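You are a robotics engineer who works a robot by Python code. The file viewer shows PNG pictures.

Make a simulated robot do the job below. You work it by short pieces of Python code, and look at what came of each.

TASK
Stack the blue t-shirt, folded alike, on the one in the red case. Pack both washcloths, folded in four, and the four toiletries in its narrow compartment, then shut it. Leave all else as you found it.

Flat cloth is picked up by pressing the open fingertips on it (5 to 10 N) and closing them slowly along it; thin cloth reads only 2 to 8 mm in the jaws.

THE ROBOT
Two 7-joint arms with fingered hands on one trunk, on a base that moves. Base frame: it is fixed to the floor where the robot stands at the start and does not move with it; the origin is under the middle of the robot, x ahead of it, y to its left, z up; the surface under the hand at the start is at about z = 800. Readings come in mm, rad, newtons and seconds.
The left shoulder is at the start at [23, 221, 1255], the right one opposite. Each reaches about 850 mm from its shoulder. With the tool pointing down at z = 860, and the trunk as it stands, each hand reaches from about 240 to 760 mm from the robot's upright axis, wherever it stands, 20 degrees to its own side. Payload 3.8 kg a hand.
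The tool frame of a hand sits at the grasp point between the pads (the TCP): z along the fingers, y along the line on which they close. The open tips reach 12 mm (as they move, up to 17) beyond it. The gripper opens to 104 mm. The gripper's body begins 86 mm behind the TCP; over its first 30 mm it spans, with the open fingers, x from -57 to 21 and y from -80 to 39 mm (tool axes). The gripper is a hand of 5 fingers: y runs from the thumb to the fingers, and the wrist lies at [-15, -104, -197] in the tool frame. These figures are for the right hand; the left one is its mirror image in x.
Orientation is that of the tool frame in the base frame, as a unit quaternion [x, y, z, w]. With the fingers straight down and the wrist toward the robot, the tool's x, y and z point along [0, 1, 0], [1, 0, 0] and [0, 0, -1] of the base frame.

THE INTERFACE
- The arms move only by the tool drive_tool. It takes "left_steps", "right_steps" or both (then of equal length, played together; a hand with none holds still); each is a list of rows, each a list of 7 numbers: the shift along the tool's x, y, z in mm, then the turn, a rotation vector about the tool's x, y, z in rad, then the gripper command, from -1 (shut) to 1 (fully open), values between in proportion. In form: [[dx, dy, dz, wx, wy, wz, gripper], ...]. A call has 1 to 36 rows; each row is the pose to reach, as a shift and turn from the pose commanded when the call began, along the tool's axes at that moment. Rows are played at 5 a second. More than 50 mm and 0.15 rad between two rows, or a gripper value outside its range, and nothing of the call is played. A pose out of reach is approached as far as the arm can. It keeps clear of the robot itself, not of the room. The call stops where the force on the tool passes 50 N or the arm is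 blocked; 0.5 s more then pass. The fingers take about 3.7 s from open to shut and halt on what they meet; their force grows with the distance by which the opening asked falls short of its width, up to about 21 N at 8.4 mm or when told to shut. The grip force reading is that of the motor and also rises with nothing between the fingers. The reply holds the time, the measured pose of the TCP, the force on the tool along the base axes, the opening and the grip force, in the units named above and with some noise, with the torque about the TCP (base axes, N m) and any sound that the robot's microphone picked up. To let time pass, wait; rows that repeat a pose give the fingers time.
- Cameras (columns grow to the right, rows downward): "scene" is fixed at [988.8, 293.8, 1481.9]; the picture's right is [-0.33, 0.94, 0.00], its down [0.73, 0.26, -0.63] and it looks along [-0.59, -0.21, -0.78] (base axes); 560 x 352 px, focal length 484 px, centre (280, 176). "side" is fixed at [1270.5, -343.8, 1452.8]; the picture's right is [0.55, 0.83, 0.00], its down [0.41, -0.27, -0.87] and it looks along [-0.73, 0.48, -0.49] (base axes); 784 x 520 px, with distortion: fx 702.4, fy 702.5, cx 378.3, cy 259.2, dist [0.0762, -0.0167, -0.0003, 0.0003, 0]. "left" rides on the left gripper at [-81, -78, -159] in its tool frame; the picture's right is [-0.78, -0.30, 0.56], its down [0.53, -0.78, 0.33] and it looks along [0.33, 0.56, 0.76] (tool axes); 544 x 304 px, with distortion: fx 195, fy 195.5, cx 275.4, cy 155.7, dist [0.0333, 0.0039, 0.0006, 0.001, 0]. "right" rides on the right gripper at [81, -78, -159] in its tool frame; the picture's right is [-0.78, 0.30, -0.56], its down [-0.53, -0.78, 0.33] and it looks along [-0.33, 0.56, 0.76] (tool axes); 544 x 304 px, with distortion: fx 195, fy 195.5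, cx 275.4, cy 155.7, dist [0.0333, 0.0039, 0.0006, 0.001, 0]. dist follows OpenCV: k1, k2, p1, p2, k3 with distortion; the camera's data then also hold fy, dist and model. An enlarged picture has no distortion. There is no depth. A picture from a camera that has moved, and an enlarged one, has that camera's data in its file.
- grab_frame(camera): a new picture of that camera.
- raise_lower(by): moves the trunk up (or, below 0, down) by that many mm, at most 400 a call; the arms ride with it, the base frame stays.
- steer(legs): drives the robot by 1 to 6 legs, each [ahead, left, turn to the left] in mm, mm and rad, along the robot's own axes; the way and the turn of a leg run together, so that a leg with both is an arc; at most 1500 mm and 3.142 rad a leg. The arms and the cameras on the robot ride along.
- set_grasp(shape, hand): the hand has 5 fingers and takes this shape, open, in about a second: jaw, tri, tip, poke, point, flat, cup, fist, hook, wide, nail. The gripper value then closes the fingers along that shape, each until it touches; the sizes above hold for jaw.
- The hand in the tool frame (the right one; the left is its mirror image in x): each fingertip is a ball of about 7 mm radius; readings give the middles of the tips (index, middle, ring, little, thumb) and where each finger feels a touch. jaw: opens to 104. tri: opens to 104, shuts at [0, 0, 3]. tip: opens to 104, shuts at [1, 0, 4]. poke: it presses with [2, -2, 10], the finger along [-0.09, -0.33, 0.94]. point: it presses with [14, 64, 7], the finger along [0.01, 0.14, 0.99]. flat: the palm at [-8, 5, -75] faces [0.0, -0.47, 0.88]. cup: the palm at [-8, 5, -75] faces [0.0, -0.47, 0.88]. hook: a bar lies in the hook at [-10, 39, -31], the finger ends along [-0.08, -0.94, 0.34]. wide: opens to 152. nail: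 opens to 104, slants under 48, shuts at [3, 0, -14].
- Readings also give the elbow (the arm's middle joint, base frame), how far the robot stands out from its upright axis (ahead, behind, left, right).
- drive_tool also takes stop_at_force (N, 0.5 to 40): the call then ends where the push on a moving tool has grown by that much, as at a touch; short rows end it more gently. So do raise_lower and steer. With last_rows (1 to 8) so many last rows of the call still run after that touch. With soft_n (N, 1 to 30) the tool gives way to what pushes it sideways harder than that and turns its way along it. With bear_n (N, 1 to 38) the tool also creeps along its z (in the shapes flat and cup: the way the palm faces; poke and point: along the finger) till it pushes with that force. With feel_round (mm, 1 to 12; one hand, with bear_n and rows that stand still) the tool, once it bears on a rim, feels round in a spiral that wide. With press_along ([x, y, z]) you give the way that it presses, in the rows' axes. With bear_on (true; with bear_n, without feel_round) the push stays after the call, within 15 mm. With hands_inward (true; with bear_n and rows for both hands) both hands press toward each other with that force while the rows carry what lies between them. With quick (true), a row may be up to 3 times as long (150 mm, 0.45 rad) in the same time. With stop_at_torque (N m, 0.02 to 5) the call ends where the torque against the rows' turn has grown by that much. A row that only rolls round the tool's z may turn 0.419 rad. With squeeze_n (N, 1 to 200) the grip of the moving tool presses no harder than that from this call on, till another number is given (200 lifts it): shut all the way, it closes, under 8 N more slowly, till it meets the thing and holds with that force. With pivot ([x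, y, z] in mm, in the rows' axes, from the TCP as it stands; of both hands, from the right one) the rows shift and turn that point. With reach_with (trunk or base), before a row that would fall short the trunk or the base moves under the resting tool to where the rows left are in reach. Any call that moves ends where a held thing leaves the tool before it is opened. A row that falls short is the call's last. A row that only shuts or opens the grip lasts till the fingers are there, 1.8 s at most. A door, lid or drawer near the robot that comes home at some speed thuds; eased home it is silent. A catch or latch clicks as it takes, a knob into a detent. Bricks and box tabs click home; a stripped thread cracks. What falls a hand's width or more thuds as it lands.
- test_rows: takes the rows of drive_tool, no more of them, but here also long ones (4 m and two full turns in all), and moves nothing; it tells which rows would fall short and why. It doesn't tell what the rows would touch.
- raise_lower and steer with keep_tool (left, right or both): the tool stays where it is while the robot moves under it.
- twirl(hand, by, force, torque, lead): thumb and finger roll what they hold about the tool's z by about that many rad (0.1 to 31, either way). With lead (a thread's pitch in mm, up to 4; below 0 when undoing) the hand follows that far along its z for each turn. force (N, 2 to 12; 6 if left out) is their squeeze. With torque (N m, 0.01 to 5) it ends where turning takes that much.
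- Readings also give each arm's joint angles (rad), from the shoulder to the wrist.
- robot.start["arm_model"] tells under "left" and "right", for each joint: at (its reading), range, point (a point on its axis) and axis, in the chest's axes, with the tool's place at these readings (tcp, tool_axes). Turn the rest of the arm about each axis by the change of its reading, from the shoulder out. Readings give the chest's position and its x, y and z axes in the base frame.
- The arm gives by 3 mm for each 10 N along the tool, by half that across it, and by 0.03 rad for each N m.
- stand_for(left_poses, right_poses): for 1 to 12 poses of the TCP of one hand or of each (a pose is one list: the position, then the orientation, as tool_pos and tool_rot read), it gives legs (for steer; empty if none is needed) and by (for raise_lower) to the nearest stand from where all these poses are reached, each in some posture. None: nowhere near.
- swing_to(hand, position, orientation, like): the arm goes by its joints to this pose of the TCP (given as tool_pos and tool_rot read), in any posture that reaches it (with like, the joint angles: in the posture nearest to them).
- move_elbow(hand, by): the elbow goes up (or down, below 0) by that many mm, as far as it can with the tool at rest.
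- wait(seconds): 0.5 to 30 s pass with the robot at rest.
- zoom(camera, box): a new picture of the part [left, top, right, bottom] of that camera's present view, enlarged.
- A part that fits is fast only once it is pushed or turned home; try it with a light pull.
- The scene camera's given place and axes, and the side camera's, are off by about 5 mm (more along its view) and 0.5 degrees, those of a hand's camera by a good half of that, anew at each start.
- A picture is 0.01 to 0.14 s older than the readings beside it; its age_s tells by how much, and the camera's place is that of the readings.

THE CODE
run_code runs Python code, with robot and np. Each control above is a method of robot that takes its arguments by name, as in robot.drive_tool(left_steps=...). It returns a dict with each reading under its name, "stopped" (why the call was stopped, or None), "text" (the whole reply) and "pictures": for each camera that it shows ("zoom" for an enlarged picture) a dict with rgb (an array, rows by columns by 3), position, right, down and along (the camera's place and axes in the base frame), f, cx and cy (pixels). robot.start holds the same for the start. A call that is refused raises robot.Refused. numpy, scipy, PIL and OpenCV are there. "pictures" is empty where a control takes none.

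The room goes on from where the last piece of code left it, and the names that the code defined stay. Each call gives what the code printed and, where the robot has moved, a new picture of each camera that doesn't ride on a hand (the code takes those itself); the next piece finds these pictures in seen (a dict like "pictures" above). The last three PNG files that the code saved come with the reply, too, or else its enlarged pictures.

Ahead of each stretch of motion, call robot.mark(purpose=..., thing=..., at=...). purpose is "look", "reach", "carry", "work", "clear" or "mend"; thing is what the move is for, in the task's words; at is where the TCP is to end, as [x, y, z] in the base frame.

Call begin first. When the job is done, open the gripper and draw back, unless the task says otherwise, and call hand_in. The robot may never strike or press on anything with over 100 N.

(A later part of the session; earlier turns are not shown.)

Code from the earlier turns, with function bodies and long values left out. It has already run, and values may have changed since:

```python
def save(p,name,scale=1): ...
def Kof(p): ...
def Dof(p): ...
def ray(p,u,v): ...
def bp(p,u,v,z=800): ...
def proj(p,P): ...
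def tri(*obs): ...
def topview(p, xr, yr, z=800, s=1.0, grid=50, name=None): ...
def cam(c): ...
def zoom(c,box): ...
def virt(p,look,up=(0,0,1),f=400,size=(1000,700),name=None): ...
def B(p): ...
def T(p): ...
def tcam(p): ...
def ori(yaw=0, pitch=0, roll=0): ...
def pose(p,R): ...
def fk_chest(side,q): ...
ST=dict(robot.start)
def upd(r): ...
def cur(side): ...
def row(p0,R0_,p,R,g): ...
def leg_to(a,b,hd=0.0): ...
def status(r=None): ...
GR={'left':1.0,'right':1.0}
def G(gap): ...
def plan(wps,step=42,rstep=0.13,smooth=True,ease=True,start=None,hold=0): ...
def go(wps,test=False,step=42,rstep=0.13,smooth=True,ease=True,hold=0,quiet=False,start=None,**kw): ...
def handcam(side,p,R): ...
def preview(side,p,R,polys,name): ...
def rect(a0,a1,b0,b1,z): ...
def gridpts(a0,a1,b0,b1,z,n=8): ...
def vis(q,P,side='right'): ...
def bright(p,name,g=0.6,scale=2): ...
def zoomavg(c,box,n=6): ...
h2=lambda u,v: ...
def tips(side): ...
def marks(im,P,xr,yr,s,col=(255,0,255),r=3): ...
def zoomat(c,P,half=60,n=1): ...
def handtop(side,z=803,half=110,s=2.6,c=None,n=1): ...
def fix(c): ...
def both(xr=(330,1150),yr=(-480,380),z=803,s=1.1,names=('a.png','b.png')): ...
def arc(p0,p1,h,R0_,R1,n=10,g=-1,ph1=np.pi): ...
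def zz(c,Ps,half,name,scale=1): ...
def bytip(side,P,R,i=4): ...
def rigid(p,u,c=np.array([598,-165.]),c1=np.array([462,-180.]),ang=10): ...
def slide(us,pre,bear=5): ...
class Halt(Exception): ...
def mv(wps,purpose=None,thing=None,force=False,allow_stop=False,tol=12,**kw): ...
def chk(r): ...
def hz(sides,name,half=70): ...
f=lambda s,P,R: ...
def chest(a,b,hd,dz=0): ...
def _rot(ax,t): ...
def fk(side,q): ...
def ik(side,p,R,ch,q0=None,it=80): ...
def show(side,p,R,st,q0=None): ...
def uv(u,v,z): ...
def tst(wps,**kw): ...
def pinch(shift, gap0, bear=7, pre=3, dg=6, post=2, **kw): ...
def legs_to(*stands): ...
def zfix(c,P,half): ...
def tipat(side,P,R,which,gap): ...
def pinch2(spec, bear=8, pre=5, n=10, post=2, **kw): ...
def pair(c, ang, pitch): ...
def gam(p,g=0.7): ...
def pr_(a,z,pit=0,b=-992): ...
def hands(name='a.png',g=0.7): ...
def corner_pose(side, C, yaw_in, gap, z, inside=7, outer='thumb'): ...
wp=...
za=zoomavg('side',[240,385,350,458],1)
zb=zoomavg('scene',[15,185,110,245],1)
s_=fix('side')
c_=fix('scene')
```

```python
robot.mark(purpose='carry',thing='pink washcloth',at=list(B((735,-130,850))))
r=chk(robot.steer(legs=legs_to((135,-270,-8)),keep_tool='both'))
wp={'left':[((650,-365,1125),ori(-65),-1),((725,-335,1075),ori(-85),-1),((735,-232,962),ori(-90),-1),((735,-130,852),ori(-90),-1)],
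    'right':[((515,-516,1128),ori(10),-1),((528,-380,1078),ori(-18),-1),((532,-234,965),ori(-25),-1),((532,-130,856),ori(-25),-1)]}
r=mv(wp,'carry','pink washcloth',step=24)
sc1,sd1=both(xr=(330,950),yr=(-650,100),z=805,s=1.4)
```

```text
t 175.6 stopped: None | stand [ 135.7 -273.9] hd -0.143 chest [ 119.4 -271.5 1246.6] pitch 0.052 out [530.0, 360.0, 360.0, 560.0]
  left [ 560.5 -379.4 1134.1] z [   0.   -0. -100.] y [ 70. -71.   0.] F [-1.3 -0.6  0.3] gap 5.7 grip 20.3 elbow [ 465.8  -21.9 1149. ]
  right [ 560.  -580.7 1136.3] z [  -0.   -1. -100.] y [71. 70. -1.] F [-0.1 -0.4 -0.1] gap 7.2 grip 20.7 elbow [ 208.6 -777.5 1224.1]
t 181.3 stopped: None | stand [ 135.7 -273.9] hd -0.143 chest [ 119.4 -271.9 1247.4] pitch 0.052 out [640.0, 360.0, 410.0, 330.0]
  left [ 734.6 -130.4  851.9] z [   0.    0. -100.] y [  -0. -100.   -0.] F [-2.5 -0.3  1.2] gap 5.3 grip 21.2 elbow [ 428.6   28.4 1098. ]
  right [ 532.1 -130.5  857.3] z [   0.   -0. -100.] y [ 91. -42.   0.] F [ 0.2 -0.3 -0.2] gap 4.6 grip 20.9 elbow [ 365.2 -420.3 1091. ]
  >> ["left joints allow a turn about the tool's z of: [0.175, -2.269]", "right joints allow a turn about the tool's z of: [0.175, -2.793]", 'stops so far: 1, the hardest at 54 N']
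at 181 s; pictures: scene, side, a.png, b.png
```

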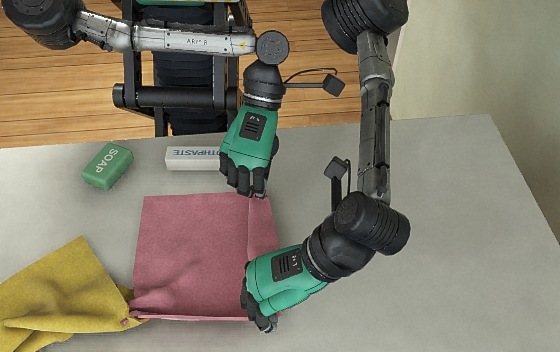

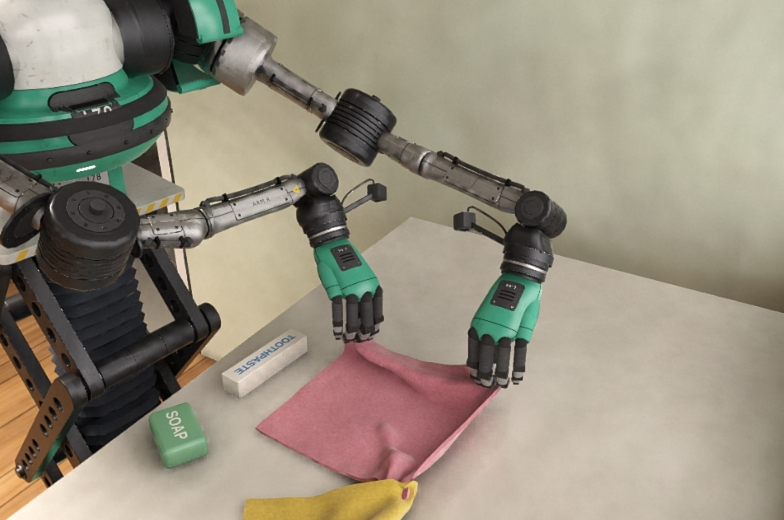

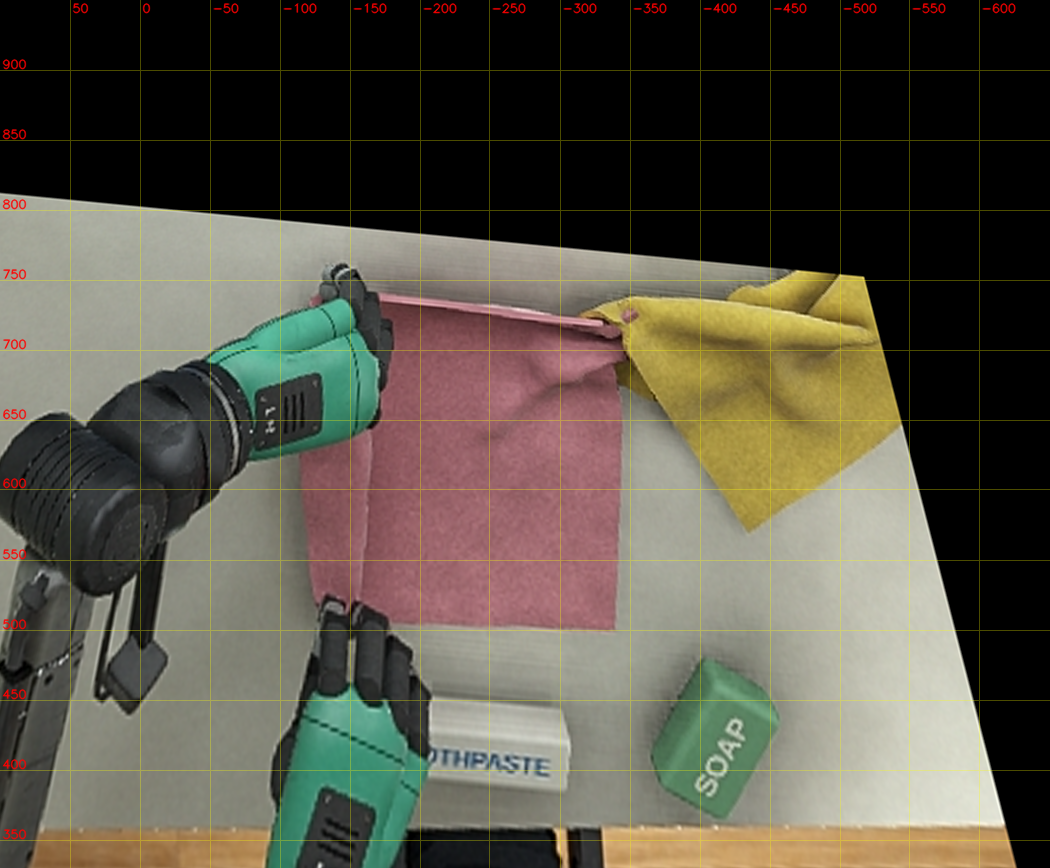

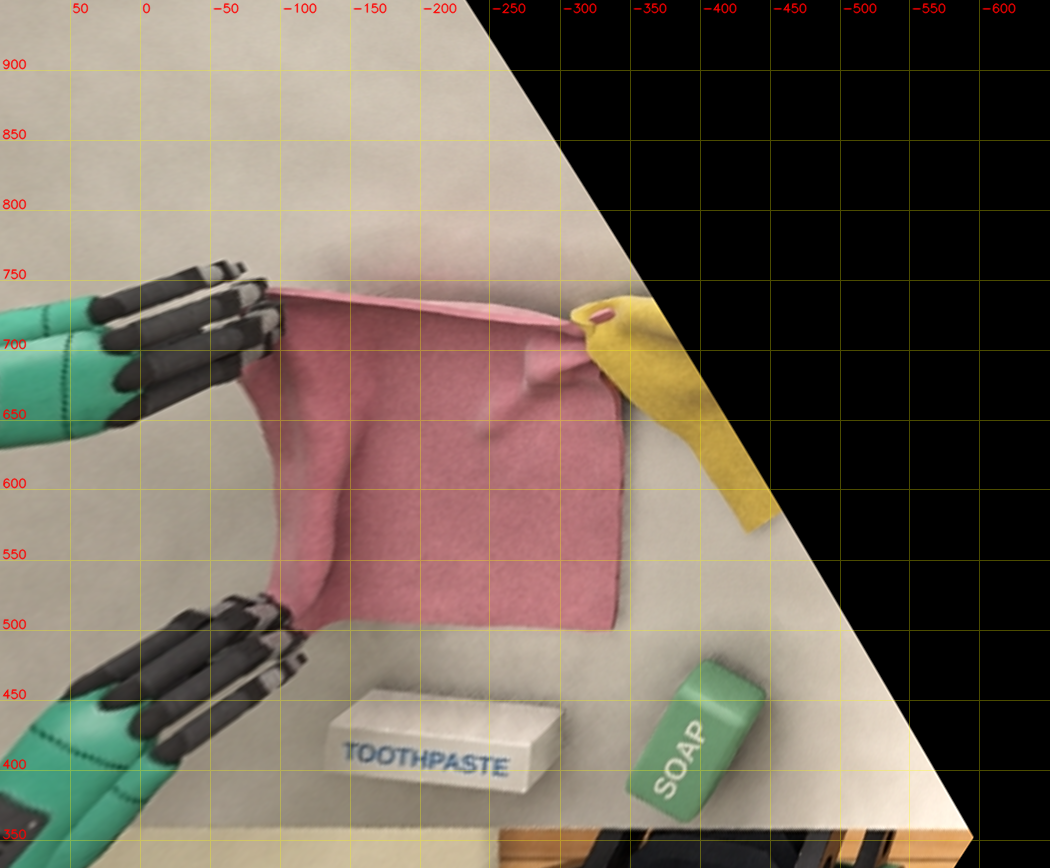

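```python
pR_,RR_=cur('right')
r=mv({'right':[((530,-116,828),ori(-30),-1)]},'mend','pink washcloth',step=12)
r=mv({'right':[((528,-113,828),None,G(18)),((528,-112,832),None,G(34))]},'mend','pink washcloth',step=1.5,ease=False,hold=1)
wp={'right':[((530,-115,865),None,G(34)),((620,-290,890),ori(-10),G(30)),((706,-392,862),ori(0),G(30)),((706,-392,832),ori(0),G(30))]}
r=mv(wp,'mend','yellow washcloth',step=36)
hz(['right'],'a.png',half=130); zz('scene',[(700,-330,810)],90,'b.png',1.8)
```

```text
Traceback (most recent call last):
  File "code73", line 3, in <module>
    r=mv({'right':[((530,-116,828),ori(-30),-1)]},'mend','pink washcloth',step=12)
  File "code26", line 8, in mv
    raise Halt('NOT MOVED: '+'\n'.join(l for l in r['text'].split('\n') if 'fingertips' not in l))
Halt: NOT MOVED: right hand would fall short: row 4 (row 4: the arm would meet the robot's body; short by 8.0 mm and 0.017 rad; the last pose is in reach with the trunk moved by -50.0 mm; with reach_with the robot looks for a place from which the rows are in reach)
at 181 s; pictures: scene, side
```

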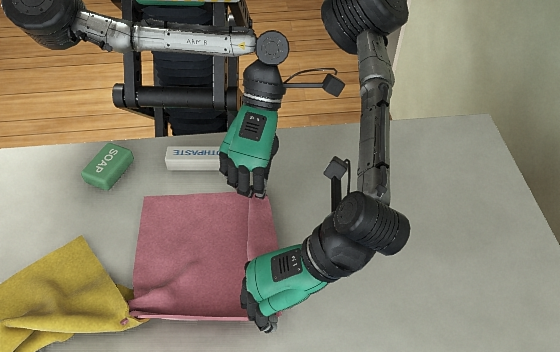

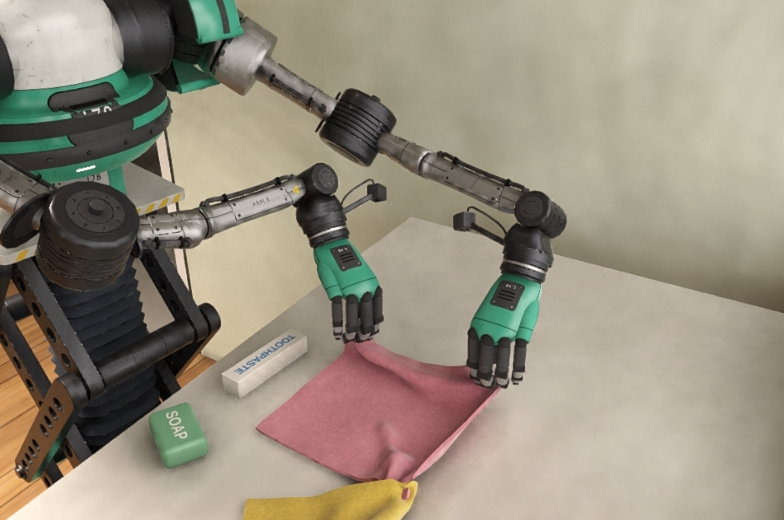

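```python
r=mv({'right':[((529,-118,828),ori(-12),-1)]},'mend','pink washcloth',step=12,rstep=0.08)
r=mv({'right':[((527,-116,828),None,G(18)),((526,-115,832),None,G(34))]},'mend','pink washcloth',step=1.2,ease=False,hold=1)
wp={'right':[((530,-120,865),None,G(34)),((620,-290,890),ori(-5),G(30)),((706,-392,862),ori(0),G(30)),((706,-392,832),ori(0),G(30))]}
r=mv(wp,'mend','yellow washcloth',step=36)
hz(['right'],'a.png',half=130); zz('scene',[(700,-330,810)],90,'b.png',1.8)
```

```text
t 182.7 stopped: None | stand [ 135.7 -273.9] hd -0.143 chest [ 119.4 -271.9 1247. ] pitch 0.052 out [640.0, 360.0, 410.0, 330.0]
  left [ 734.5 -130.8  852. ] z [   0.    0. -100.] y [  -0. -100.   -0.] F [-2.3 -0.8  1.4] gap 5.3 grip 20.6 elbow [ 428.6   28.4 1098. ]
  right [ 528.9 -117.7  826.9] z [  -0.    0. -100.] y [ 98. -21.  -0.] F [-0.2 -0.8  0.5] gap 4.6 grip 21.6 elbow [ 350.2 -428.9 1066. ]
  >> ["right joints allow a turn about the tool's z of: [0.175, -2.443]", 'stops so far: 1, the hardest at 54 N']
t 184.4 stopped: None | stand [ 135.7 -273.9] hd -0.143 chest [ 119.5 -271.8 1247. ] pitch 0.052 out [640.0, 360.0, 410.0, 330.0]
  left [ 734.5 -130.7  851.8] z [   0.    0. -100.] y [  -0. -100.   -0.] F [-2.7 -0.8  1.1] gap 5.3 grip 20.8 elbow [ 428.6   28.4 1098. ]
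  right [ 525.5 -115.3  832.3] z [   0.    0. -100.] y [ 98. -21.   0.] F [-0.1 -0.3 -0.2] gap 31.2 grip 0.1 elbow [ 350.3 -427.8 1067. ]
  >> ["right joints allow a turn about the tool's z of: [0.175, -2.443]", 'stops so far: 1, the hardest at 54 N']
t 187.4 stopped: None | stand [ 135.7 -273.9] hd -0.143 chest [ 119.8 -271.6 1246.6] pitch 0.052 out [650.0, 360.0, 410.0, 380.0]
  left [ 734.6 -130.6  851.7] z [   0.    0. -100.] y [  -0. -100.   -0.] F [-2.5 -0.5  1.3] gap 5.3 grip 21.1 elbow [ 428.7   28.6 1097. ]
  right [ 706.9 -391.8  831. ] z [  -1.    0. -100.] y [100.   0.  -1.] F [-0.3 -0.5  0.2] gap 29.1 grip 0.0 elbow [ 356.6 -612.6 1103. ]
  >> ["right joints allow a turn about the tool's z of: [1.396, -1.396]", 'stops so far: 1, the hardest at 54 N']
at 187 s; pictures: scene, side, a.png, b.png
```

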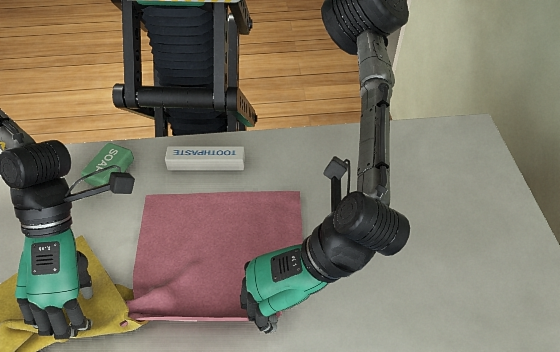

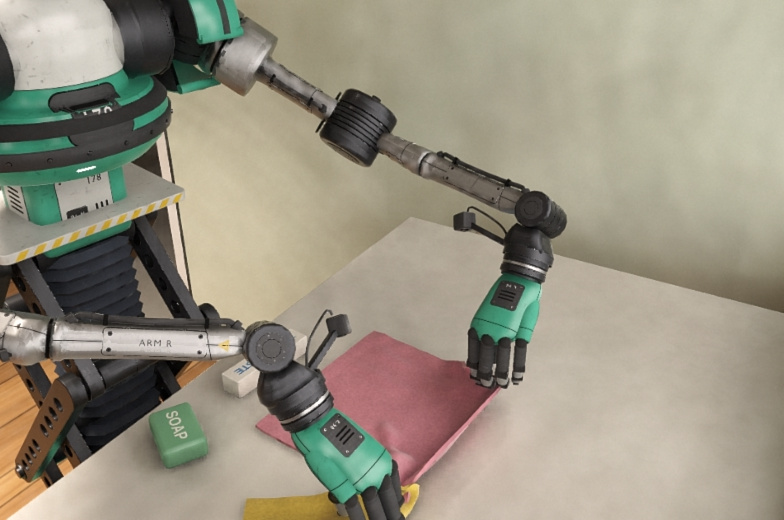

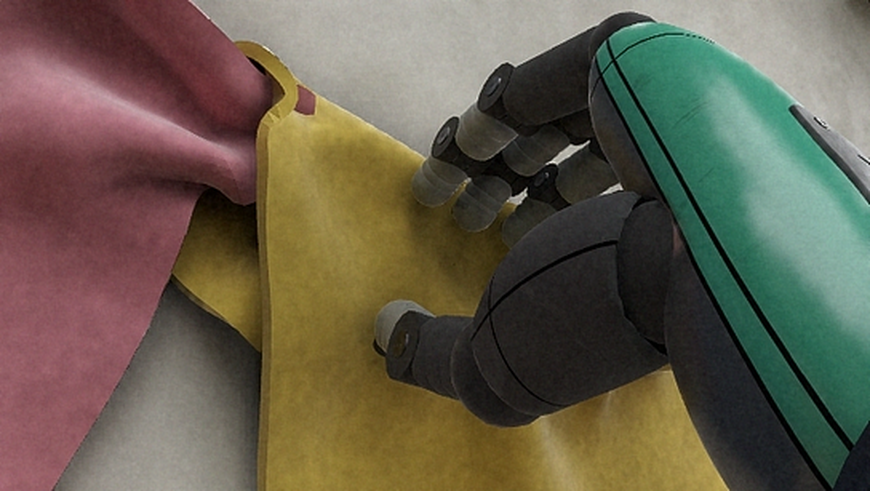

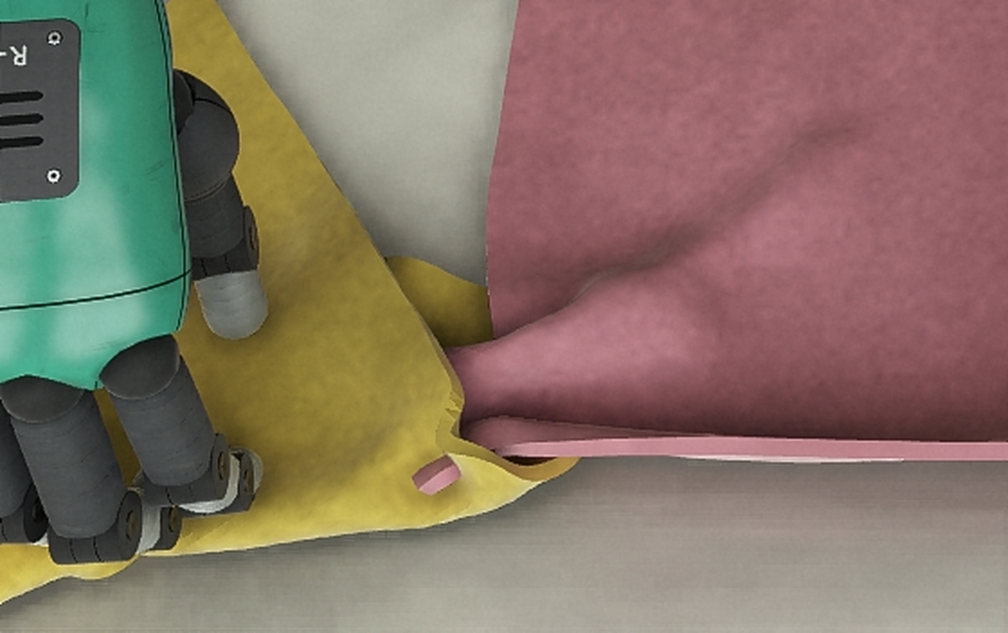

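```python
robot.mark(purpose='mend',thing='yellow washcloth',at=list(B((706,-392,818))))
r=chk(robot.drive_tool(right_steps=[[0,0,0,0,0,0,G(30)]]*8,bear_n=14,bear_on=True))
r=mv({'left':[((738,-85,842),None,-1)]},'mend','pink washcloth',step=5,ease=False,stop_at_force=6,allow_stop=True)
hz(['right'],'a.png',half=130); zz('scene',[(700,-300,810)],90,'b.png',1.8)
```

```text
t 189.3 stopped: None | stand [ 135.7 -273.9] hd -0.143 chest [ 117.7 -271.4 1246.6] pitch 0.051 out [650.0, 360.0, 410.0, 370.0]
  left [ 733.5 -130.6  852.8] z [   0.    0. -100.] y [  -0. -100.   -0.] F [-2.3 -0.7  1.1] gap 5.3 grip 21.6 elbow [ 428.7   28.6 1097. ]
  right [ 708.  -391.3  820.7] z [   0.    0. -100.] y [100.   0.   0.] F [-2.  -2.3 13.9] gap 30.6 grip 0.1 elbow [ 355.4 -607.5 1098.1]
t 191.9 stopped: stopped in row 10 (left hand): the force on the tool changed by as much as was asked; the commanded pose now lies on the row's line, as far along as the tool got | stand [ 135.7 -273.8] hd -0.143 chest [ 117.9 -271.  1246.7] pitch 0.051 out [650.0, 360.0, 430.0, 370.0]
  left [737.4 -93.1 844.4] z [   0.   -0. -100.] y [  -1. -100.    0.] F [-0.3 -1.2 -0.2] gap 4.0 grip 21.0 elbow [ 431.2   31.7 1103. ]
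  right [ 708.  -389.4  820.6] z [   1.    0. -100.] y [100.   1.   1.] F [ 0.3  1.2 13.3] gap 30.6 grip 0.1 elbow [ 355.4 -607.5 1098.1]
  >> ['right_still pressing with: 14', "left joints allow a turn about the tool's z of: [0.175, -3.491]", 'stops so far: 1, the hardest at 54 N', "stopped in row 10 (left hand): the force on the tool changed by as much as was asked; the commanded pose now lies on the row's line, as far along as the tool got"]
at 192 s; pictures: scene, side, a.png, b.png
```

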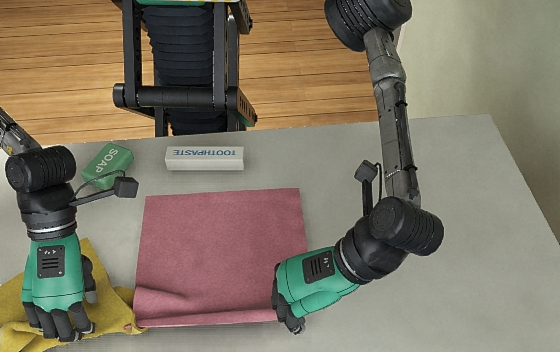

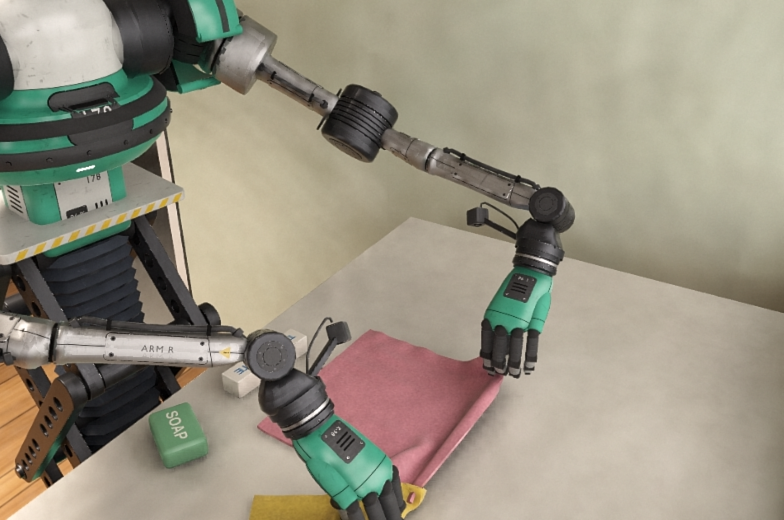

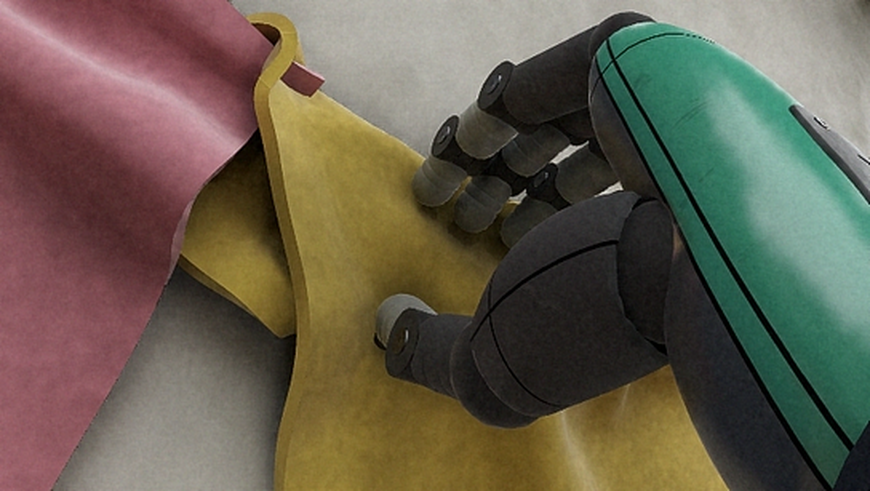

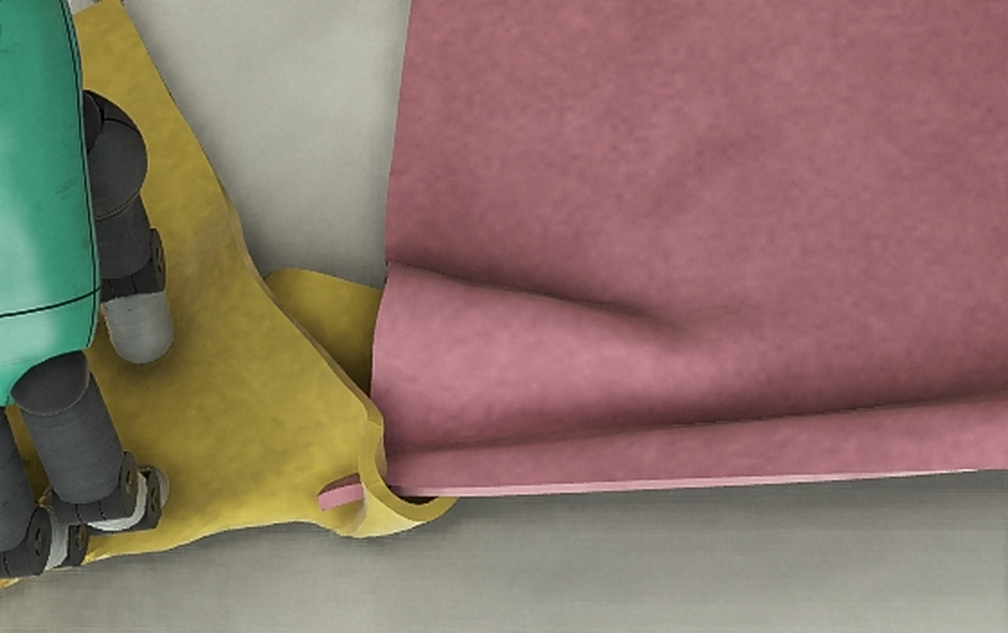

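```python
pL_,RL_=cur('left')
r=mv({'left':[(pL_+[0,25,0],None,-1)]},'mend','pink washcloth',step=2.5,ease=False,stop_at_force=11,allow_stop=True,hold=2)
hz(['right','left'],'a.png',half=130); zz('scene',[(700,-300,810)],90,'b.png',1.8)
```

```text
t 193.7 stopped: stopped in row 8 (left hand): the held thing left the tool; the commanded pose is now the measured one | stand [ 135.7 -273.9] hd -0.143 chest [ 118.1 -270.8 1246.8] pitch 0.051 out [650.0, 360.0, 450.0, 370.0]
  left [737.6 -74.6 844.2] z [   0.   -0. -100.] y [  -0. -100.    0.] F [ 0.  -0.1  0.1] gap 0.0 grip 21.1 elbow [ 431.3   36.2 1105.9]
  right [ 708.2 -389.3  820.6] z [   1.    0. -100.] y [100.   0.   1.] F [ 0.7  1.2 13.2] gap 30.8 grip 0.1 elbow [ 355.9 -606.9 1098. ]
  >> ['right_still pressing with: 14', "left joints allow a turn about the tool's z of: [0.175, -3.491]", 'stops so far: 1, the hardest at 54 N', 'stopped in row 8 (left hand): the held thing left the tool; the commanded pose is now the measured one']
at 194 s; pictures: scene, side, a.png, b.png
```

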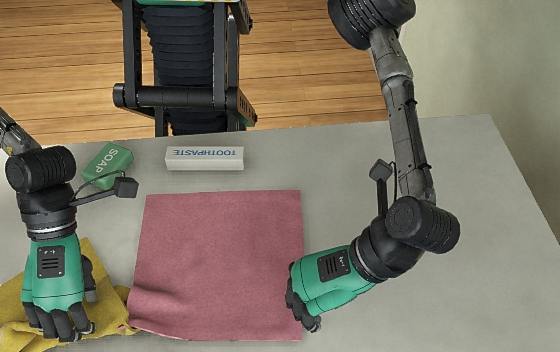

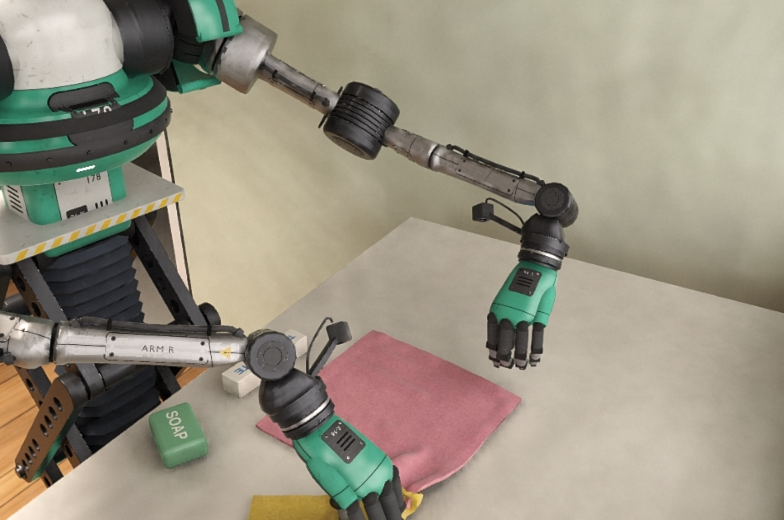

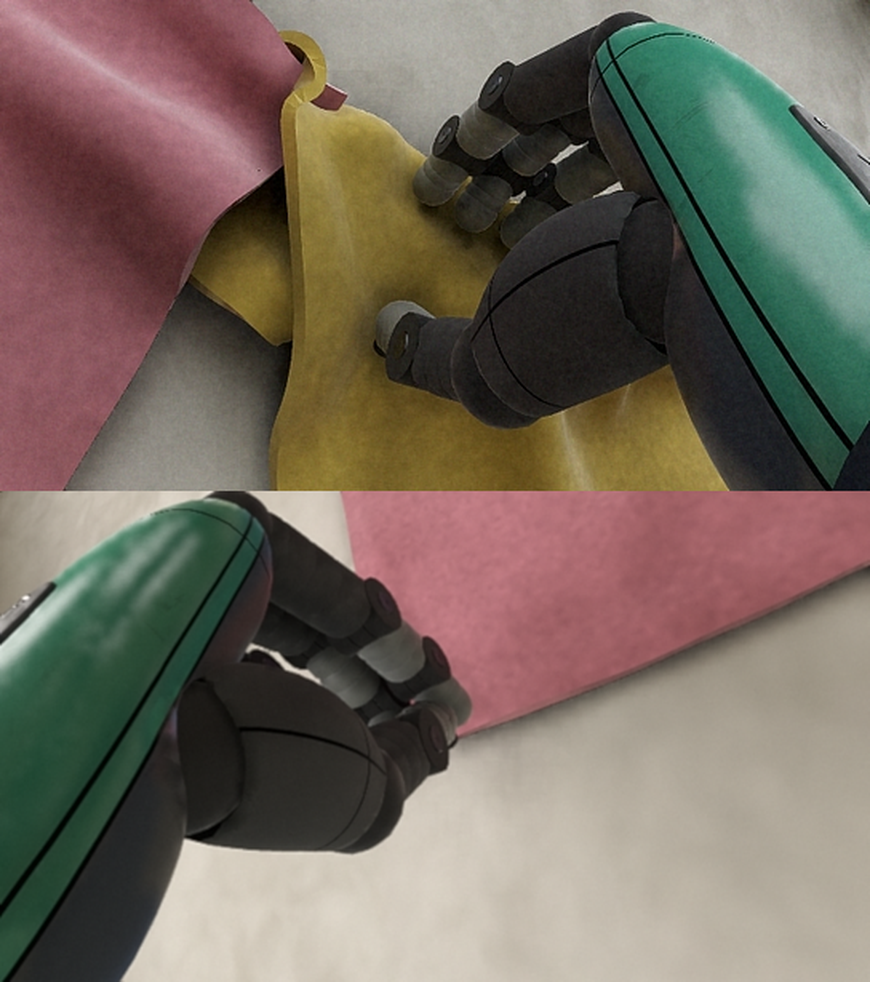

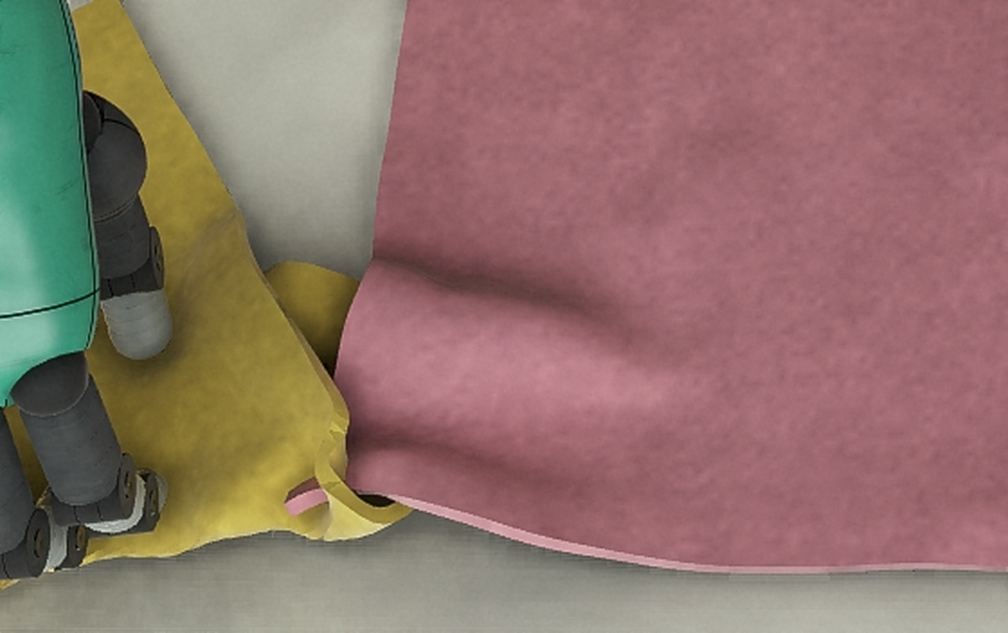

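```python
GR['left']=-1
wp={'left':[((730,-170,865),ori(-85),G(14)),((720,-262,855),ori(-80),G(20)),((718,-279,830),ori(-80),G(20))]}
r=mv(wp,'mend','pink washcloth',step=30)
r=chk(robot.drive_tool(left_steps=[[0,0,0,0,0,0,G(20)]]*9,bear_n=22,bear_on=True))
print([l for l in r['text'].split('\n') if 'press' in l])
hz(['right','left'],'a.png',half=130); zz('scene',[(700,-330,810)],90,'b.png',1.8)
```

```text
t 196.8 stopped: None | stand [ 135.7 -273.9] hd -0.143 chest [ 118.  -271.1 1246.8] pitch 0.051 out [650.0, 360.0, 360.0, 370.0]
  left [ 718.9 -278.7  829.4] z [   0.    0. -100.] y [ 17. -99.  -0.] F [ 0.3 -0.3  0.3] gap 20.3 grip 0.0 elbow [ 423.5  -29.7 1070.1]
  right [ 708.5 -389.3  820.4] z [   1.    0. -100.] y [100.   0.   1.] F [-0.   0.7 13.1] gap 32.3 grip 0.1 elbow [ 355.9 -606.9 1098. ]
  >> ['right_still pressing with: 14', "left joints allow a turn about the tool's z of: [0.349, -2.094]", 'stops so far: 1, the hardest at 54 N']
t 199.1 stopped: None | stand [ 135.7 -274. ] hd -0.143 chest [ 115.3 -271.3 1246.9] pitch 0.048 out [650.0, 360.0, 350.0, 370.0]
  left [ 720.2 -283.2  811.4] z [   1.   -1. -100.] y [ 17. -99.   1.] F [-1.  -0.9 21. ] gap 16.7 grip 1.6 elbow [ 424.5  -42.3 1068.1]
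  right [ 707.4 -390.   819.8] z [   1.    0. -100.] y [100.   0.   1.] F [ 1.9 -0.6 14.4] gap 28.1 grip 0.6 elbow [ 356.5 -605.8 1097.1]
['left_still pressing with: 22', 'right_still pressing with: 14']
at 199 s; pictures: scene, side, a.png, b.png
```

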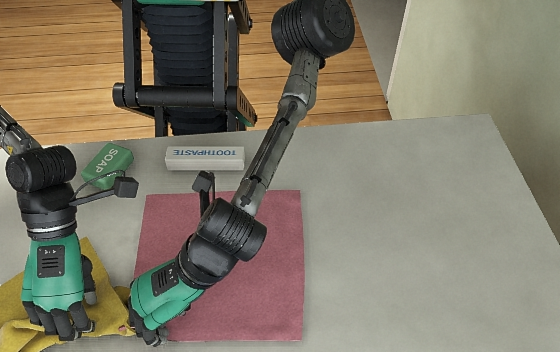

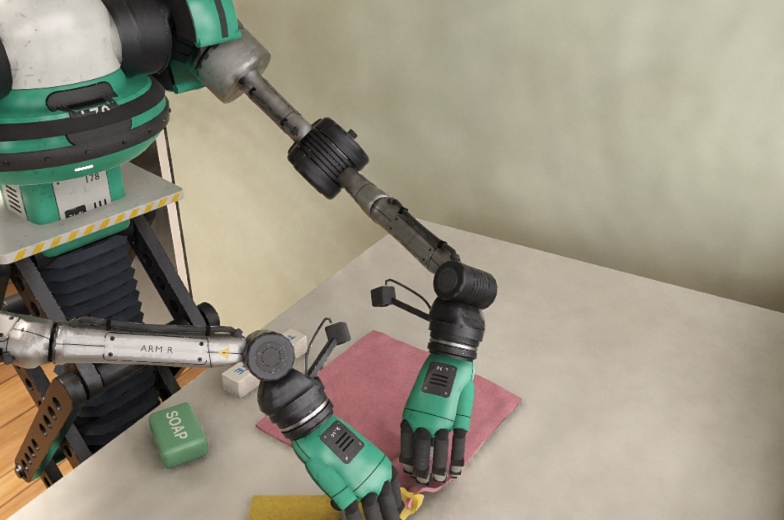

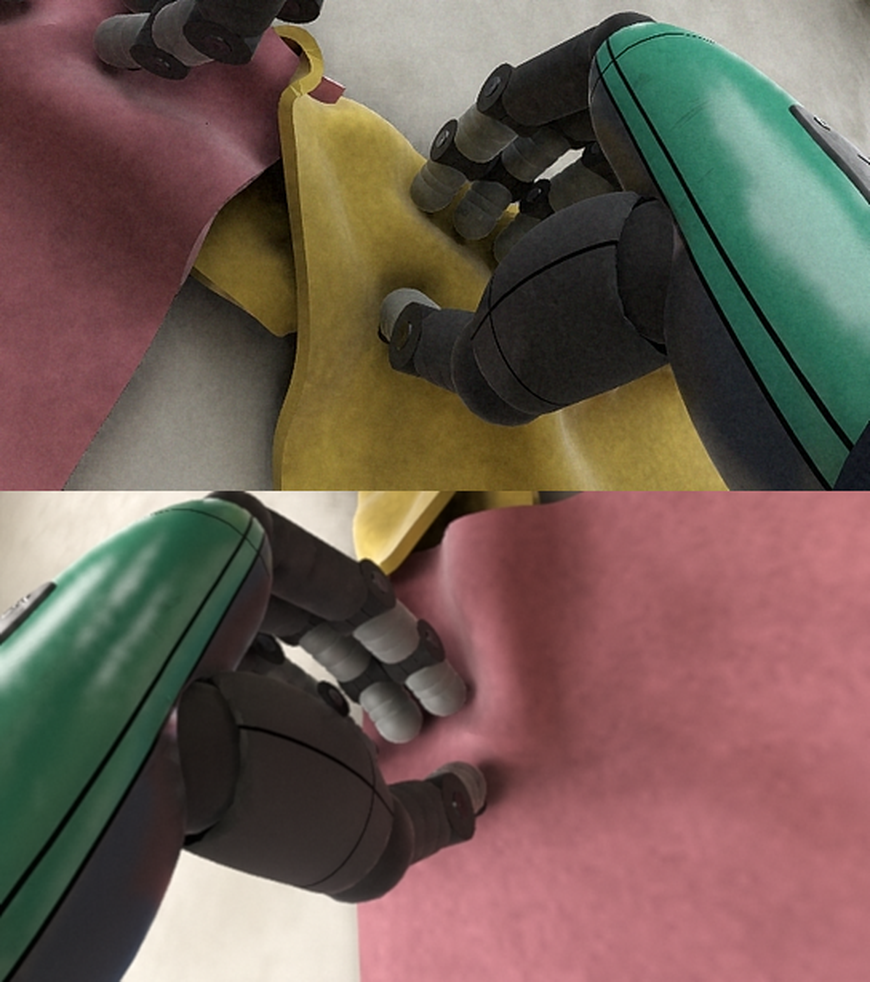

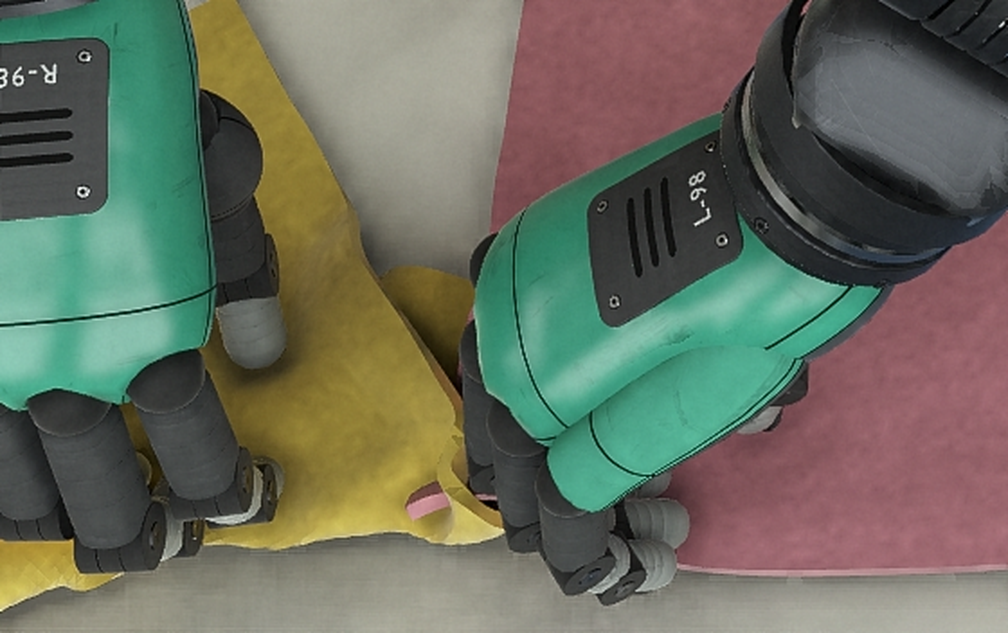

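```python
robot.mark(purpose='mend',thing='yellow washcloth',at=list(B((707,-432,818))))
rows=[[0,0,0,0,0,0,G(30)]]*3+[[-4.0*k,0,0,0,0,0,G(30)] for k in range(1,11)]+[[-40,0,0,0,0,0,G(30)]]*2
r=chk(robot.drive_tool(right_steps=rows,bear_n=22,bear_on=True))
print([l for l in r['text'].split('\n') if 'press' in l or 'mean' in l or 'sound' in l])
hz(['right','left'],'a.png',half=170); zz('scene',[(700,-350,810)],90,'b.png',1.8)
```

```text
t 202.2 stopped: None | stand [ 135.7 -273.9] hd -0.143 chest [ 114.1 -269.3 1246.7] pitch 0.047 out [650.0, 360.0, 350.0, 390.0]
  left [ 720.1 -283.4  811.4] z [   1.   -1. -100.] y [ 17. -99.   1.] F [-0.5 -3.  22. ] gap 17.7 grip 0.5 elbow [ 423.9  -43.4 1069.1]
  right [ 707.1 -419.5  819. ] z [   1.    2. -100.] y [100.   2.   1.] F [ 0.3 13.3 21.1] gap 27.9 grip 0.4 elbow [ 345.9 -626.2 1098.1]
['left_mean force: [0.52, -3.27, 22.09]', 'left_still pressing with: 22', 'right_mean force: [-5.26, 12.15, 21.27]', 'right_still pressing with: 22']
at 202 s; pictures: scene, side, a.png, b.png
```

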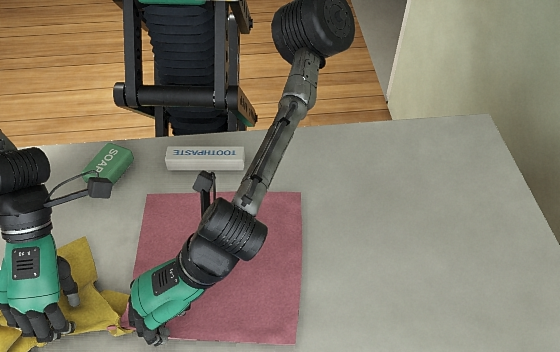

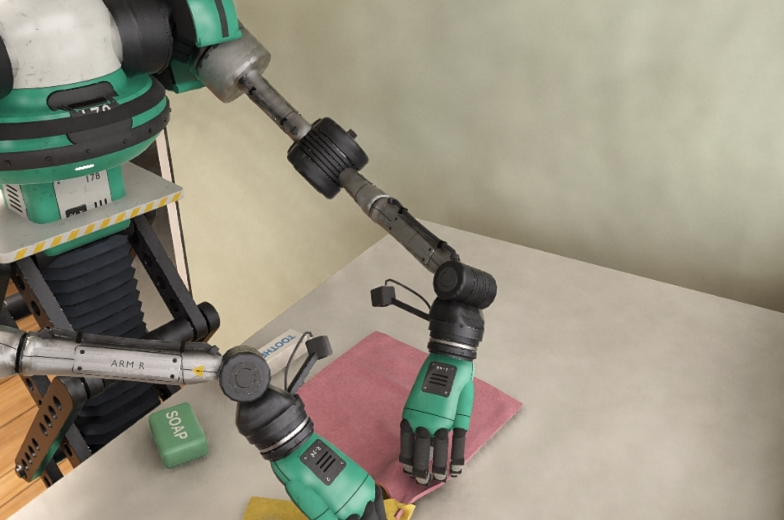

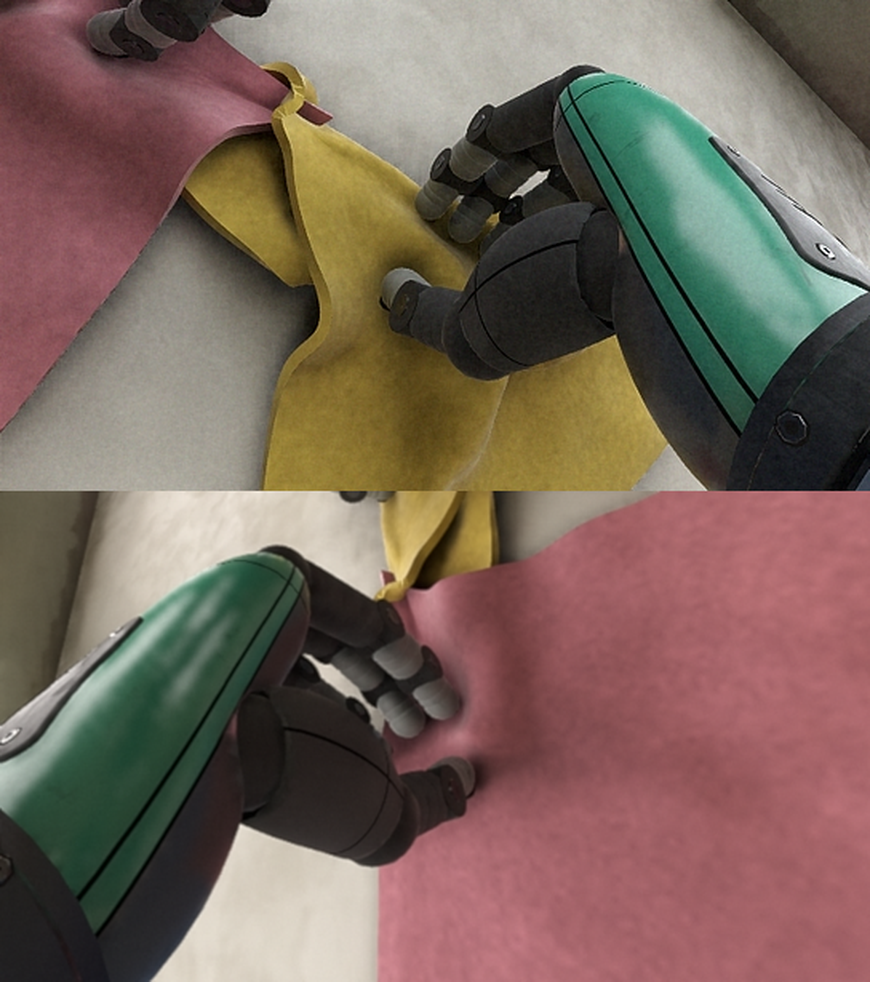

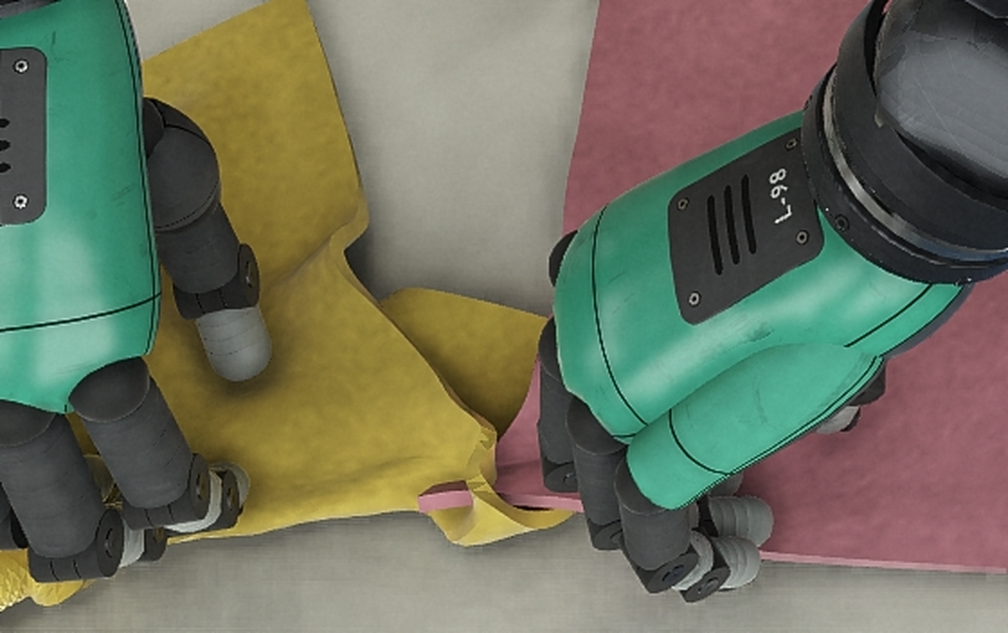

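```python
robot.mark(purpose='mend',thing='yellow washcloth',at=list(B((707,-450,818))))
rows=[[-4.0*k,0,0,0,0,0,G(30)] for k in range(1,8)]+[[-28,0,0,0,0,0,G(30)]]*2
r=chk(robot.drive_tool(right_steps=rows,bear_n=24,bear_on=True))
print([l for l in r['text'].split('\n') if 'press' in l or 'mean' in l or 'sound' in l])
hz(['right','left'],'a.png',half=170); zz('scene',[(720,-370,810)],70,'b.png',1.8)
```

```text
t 204.3 stopped: None | stand [ 135.7 -273.9] hd -0.143 chest [ 113.9 -268.7 1246.7] pitch 0.047 out [650.0, 360.0, 350.0, 400.0]
  left [ 719.9 -284.3  812.1] z [   2.   -2. -100.] y [ 17. -99.   2.] F [-0.1 -6.4 19.9] gap 18.2 grip 0.0 elbow [ 424.1  -43.2 1067.9]
  right [ 708.2 -441.8  818.7] z [   2.    3. -100.] y [100.   2.   2.] F [ 0.4 19.7 24.8] gap 28.3 grip 0.0 elbow [ 338.6 -639.5 1098.8]
['left_mean force: [2.02, -6.08, 21.27]', 'left_still pressing with: 22', 'right_mean force: [-7.53, 17.91, 24.2]', 'right_still pressing with: 24']
at 204 s; pictures: scene, side, a.png, b.png
```

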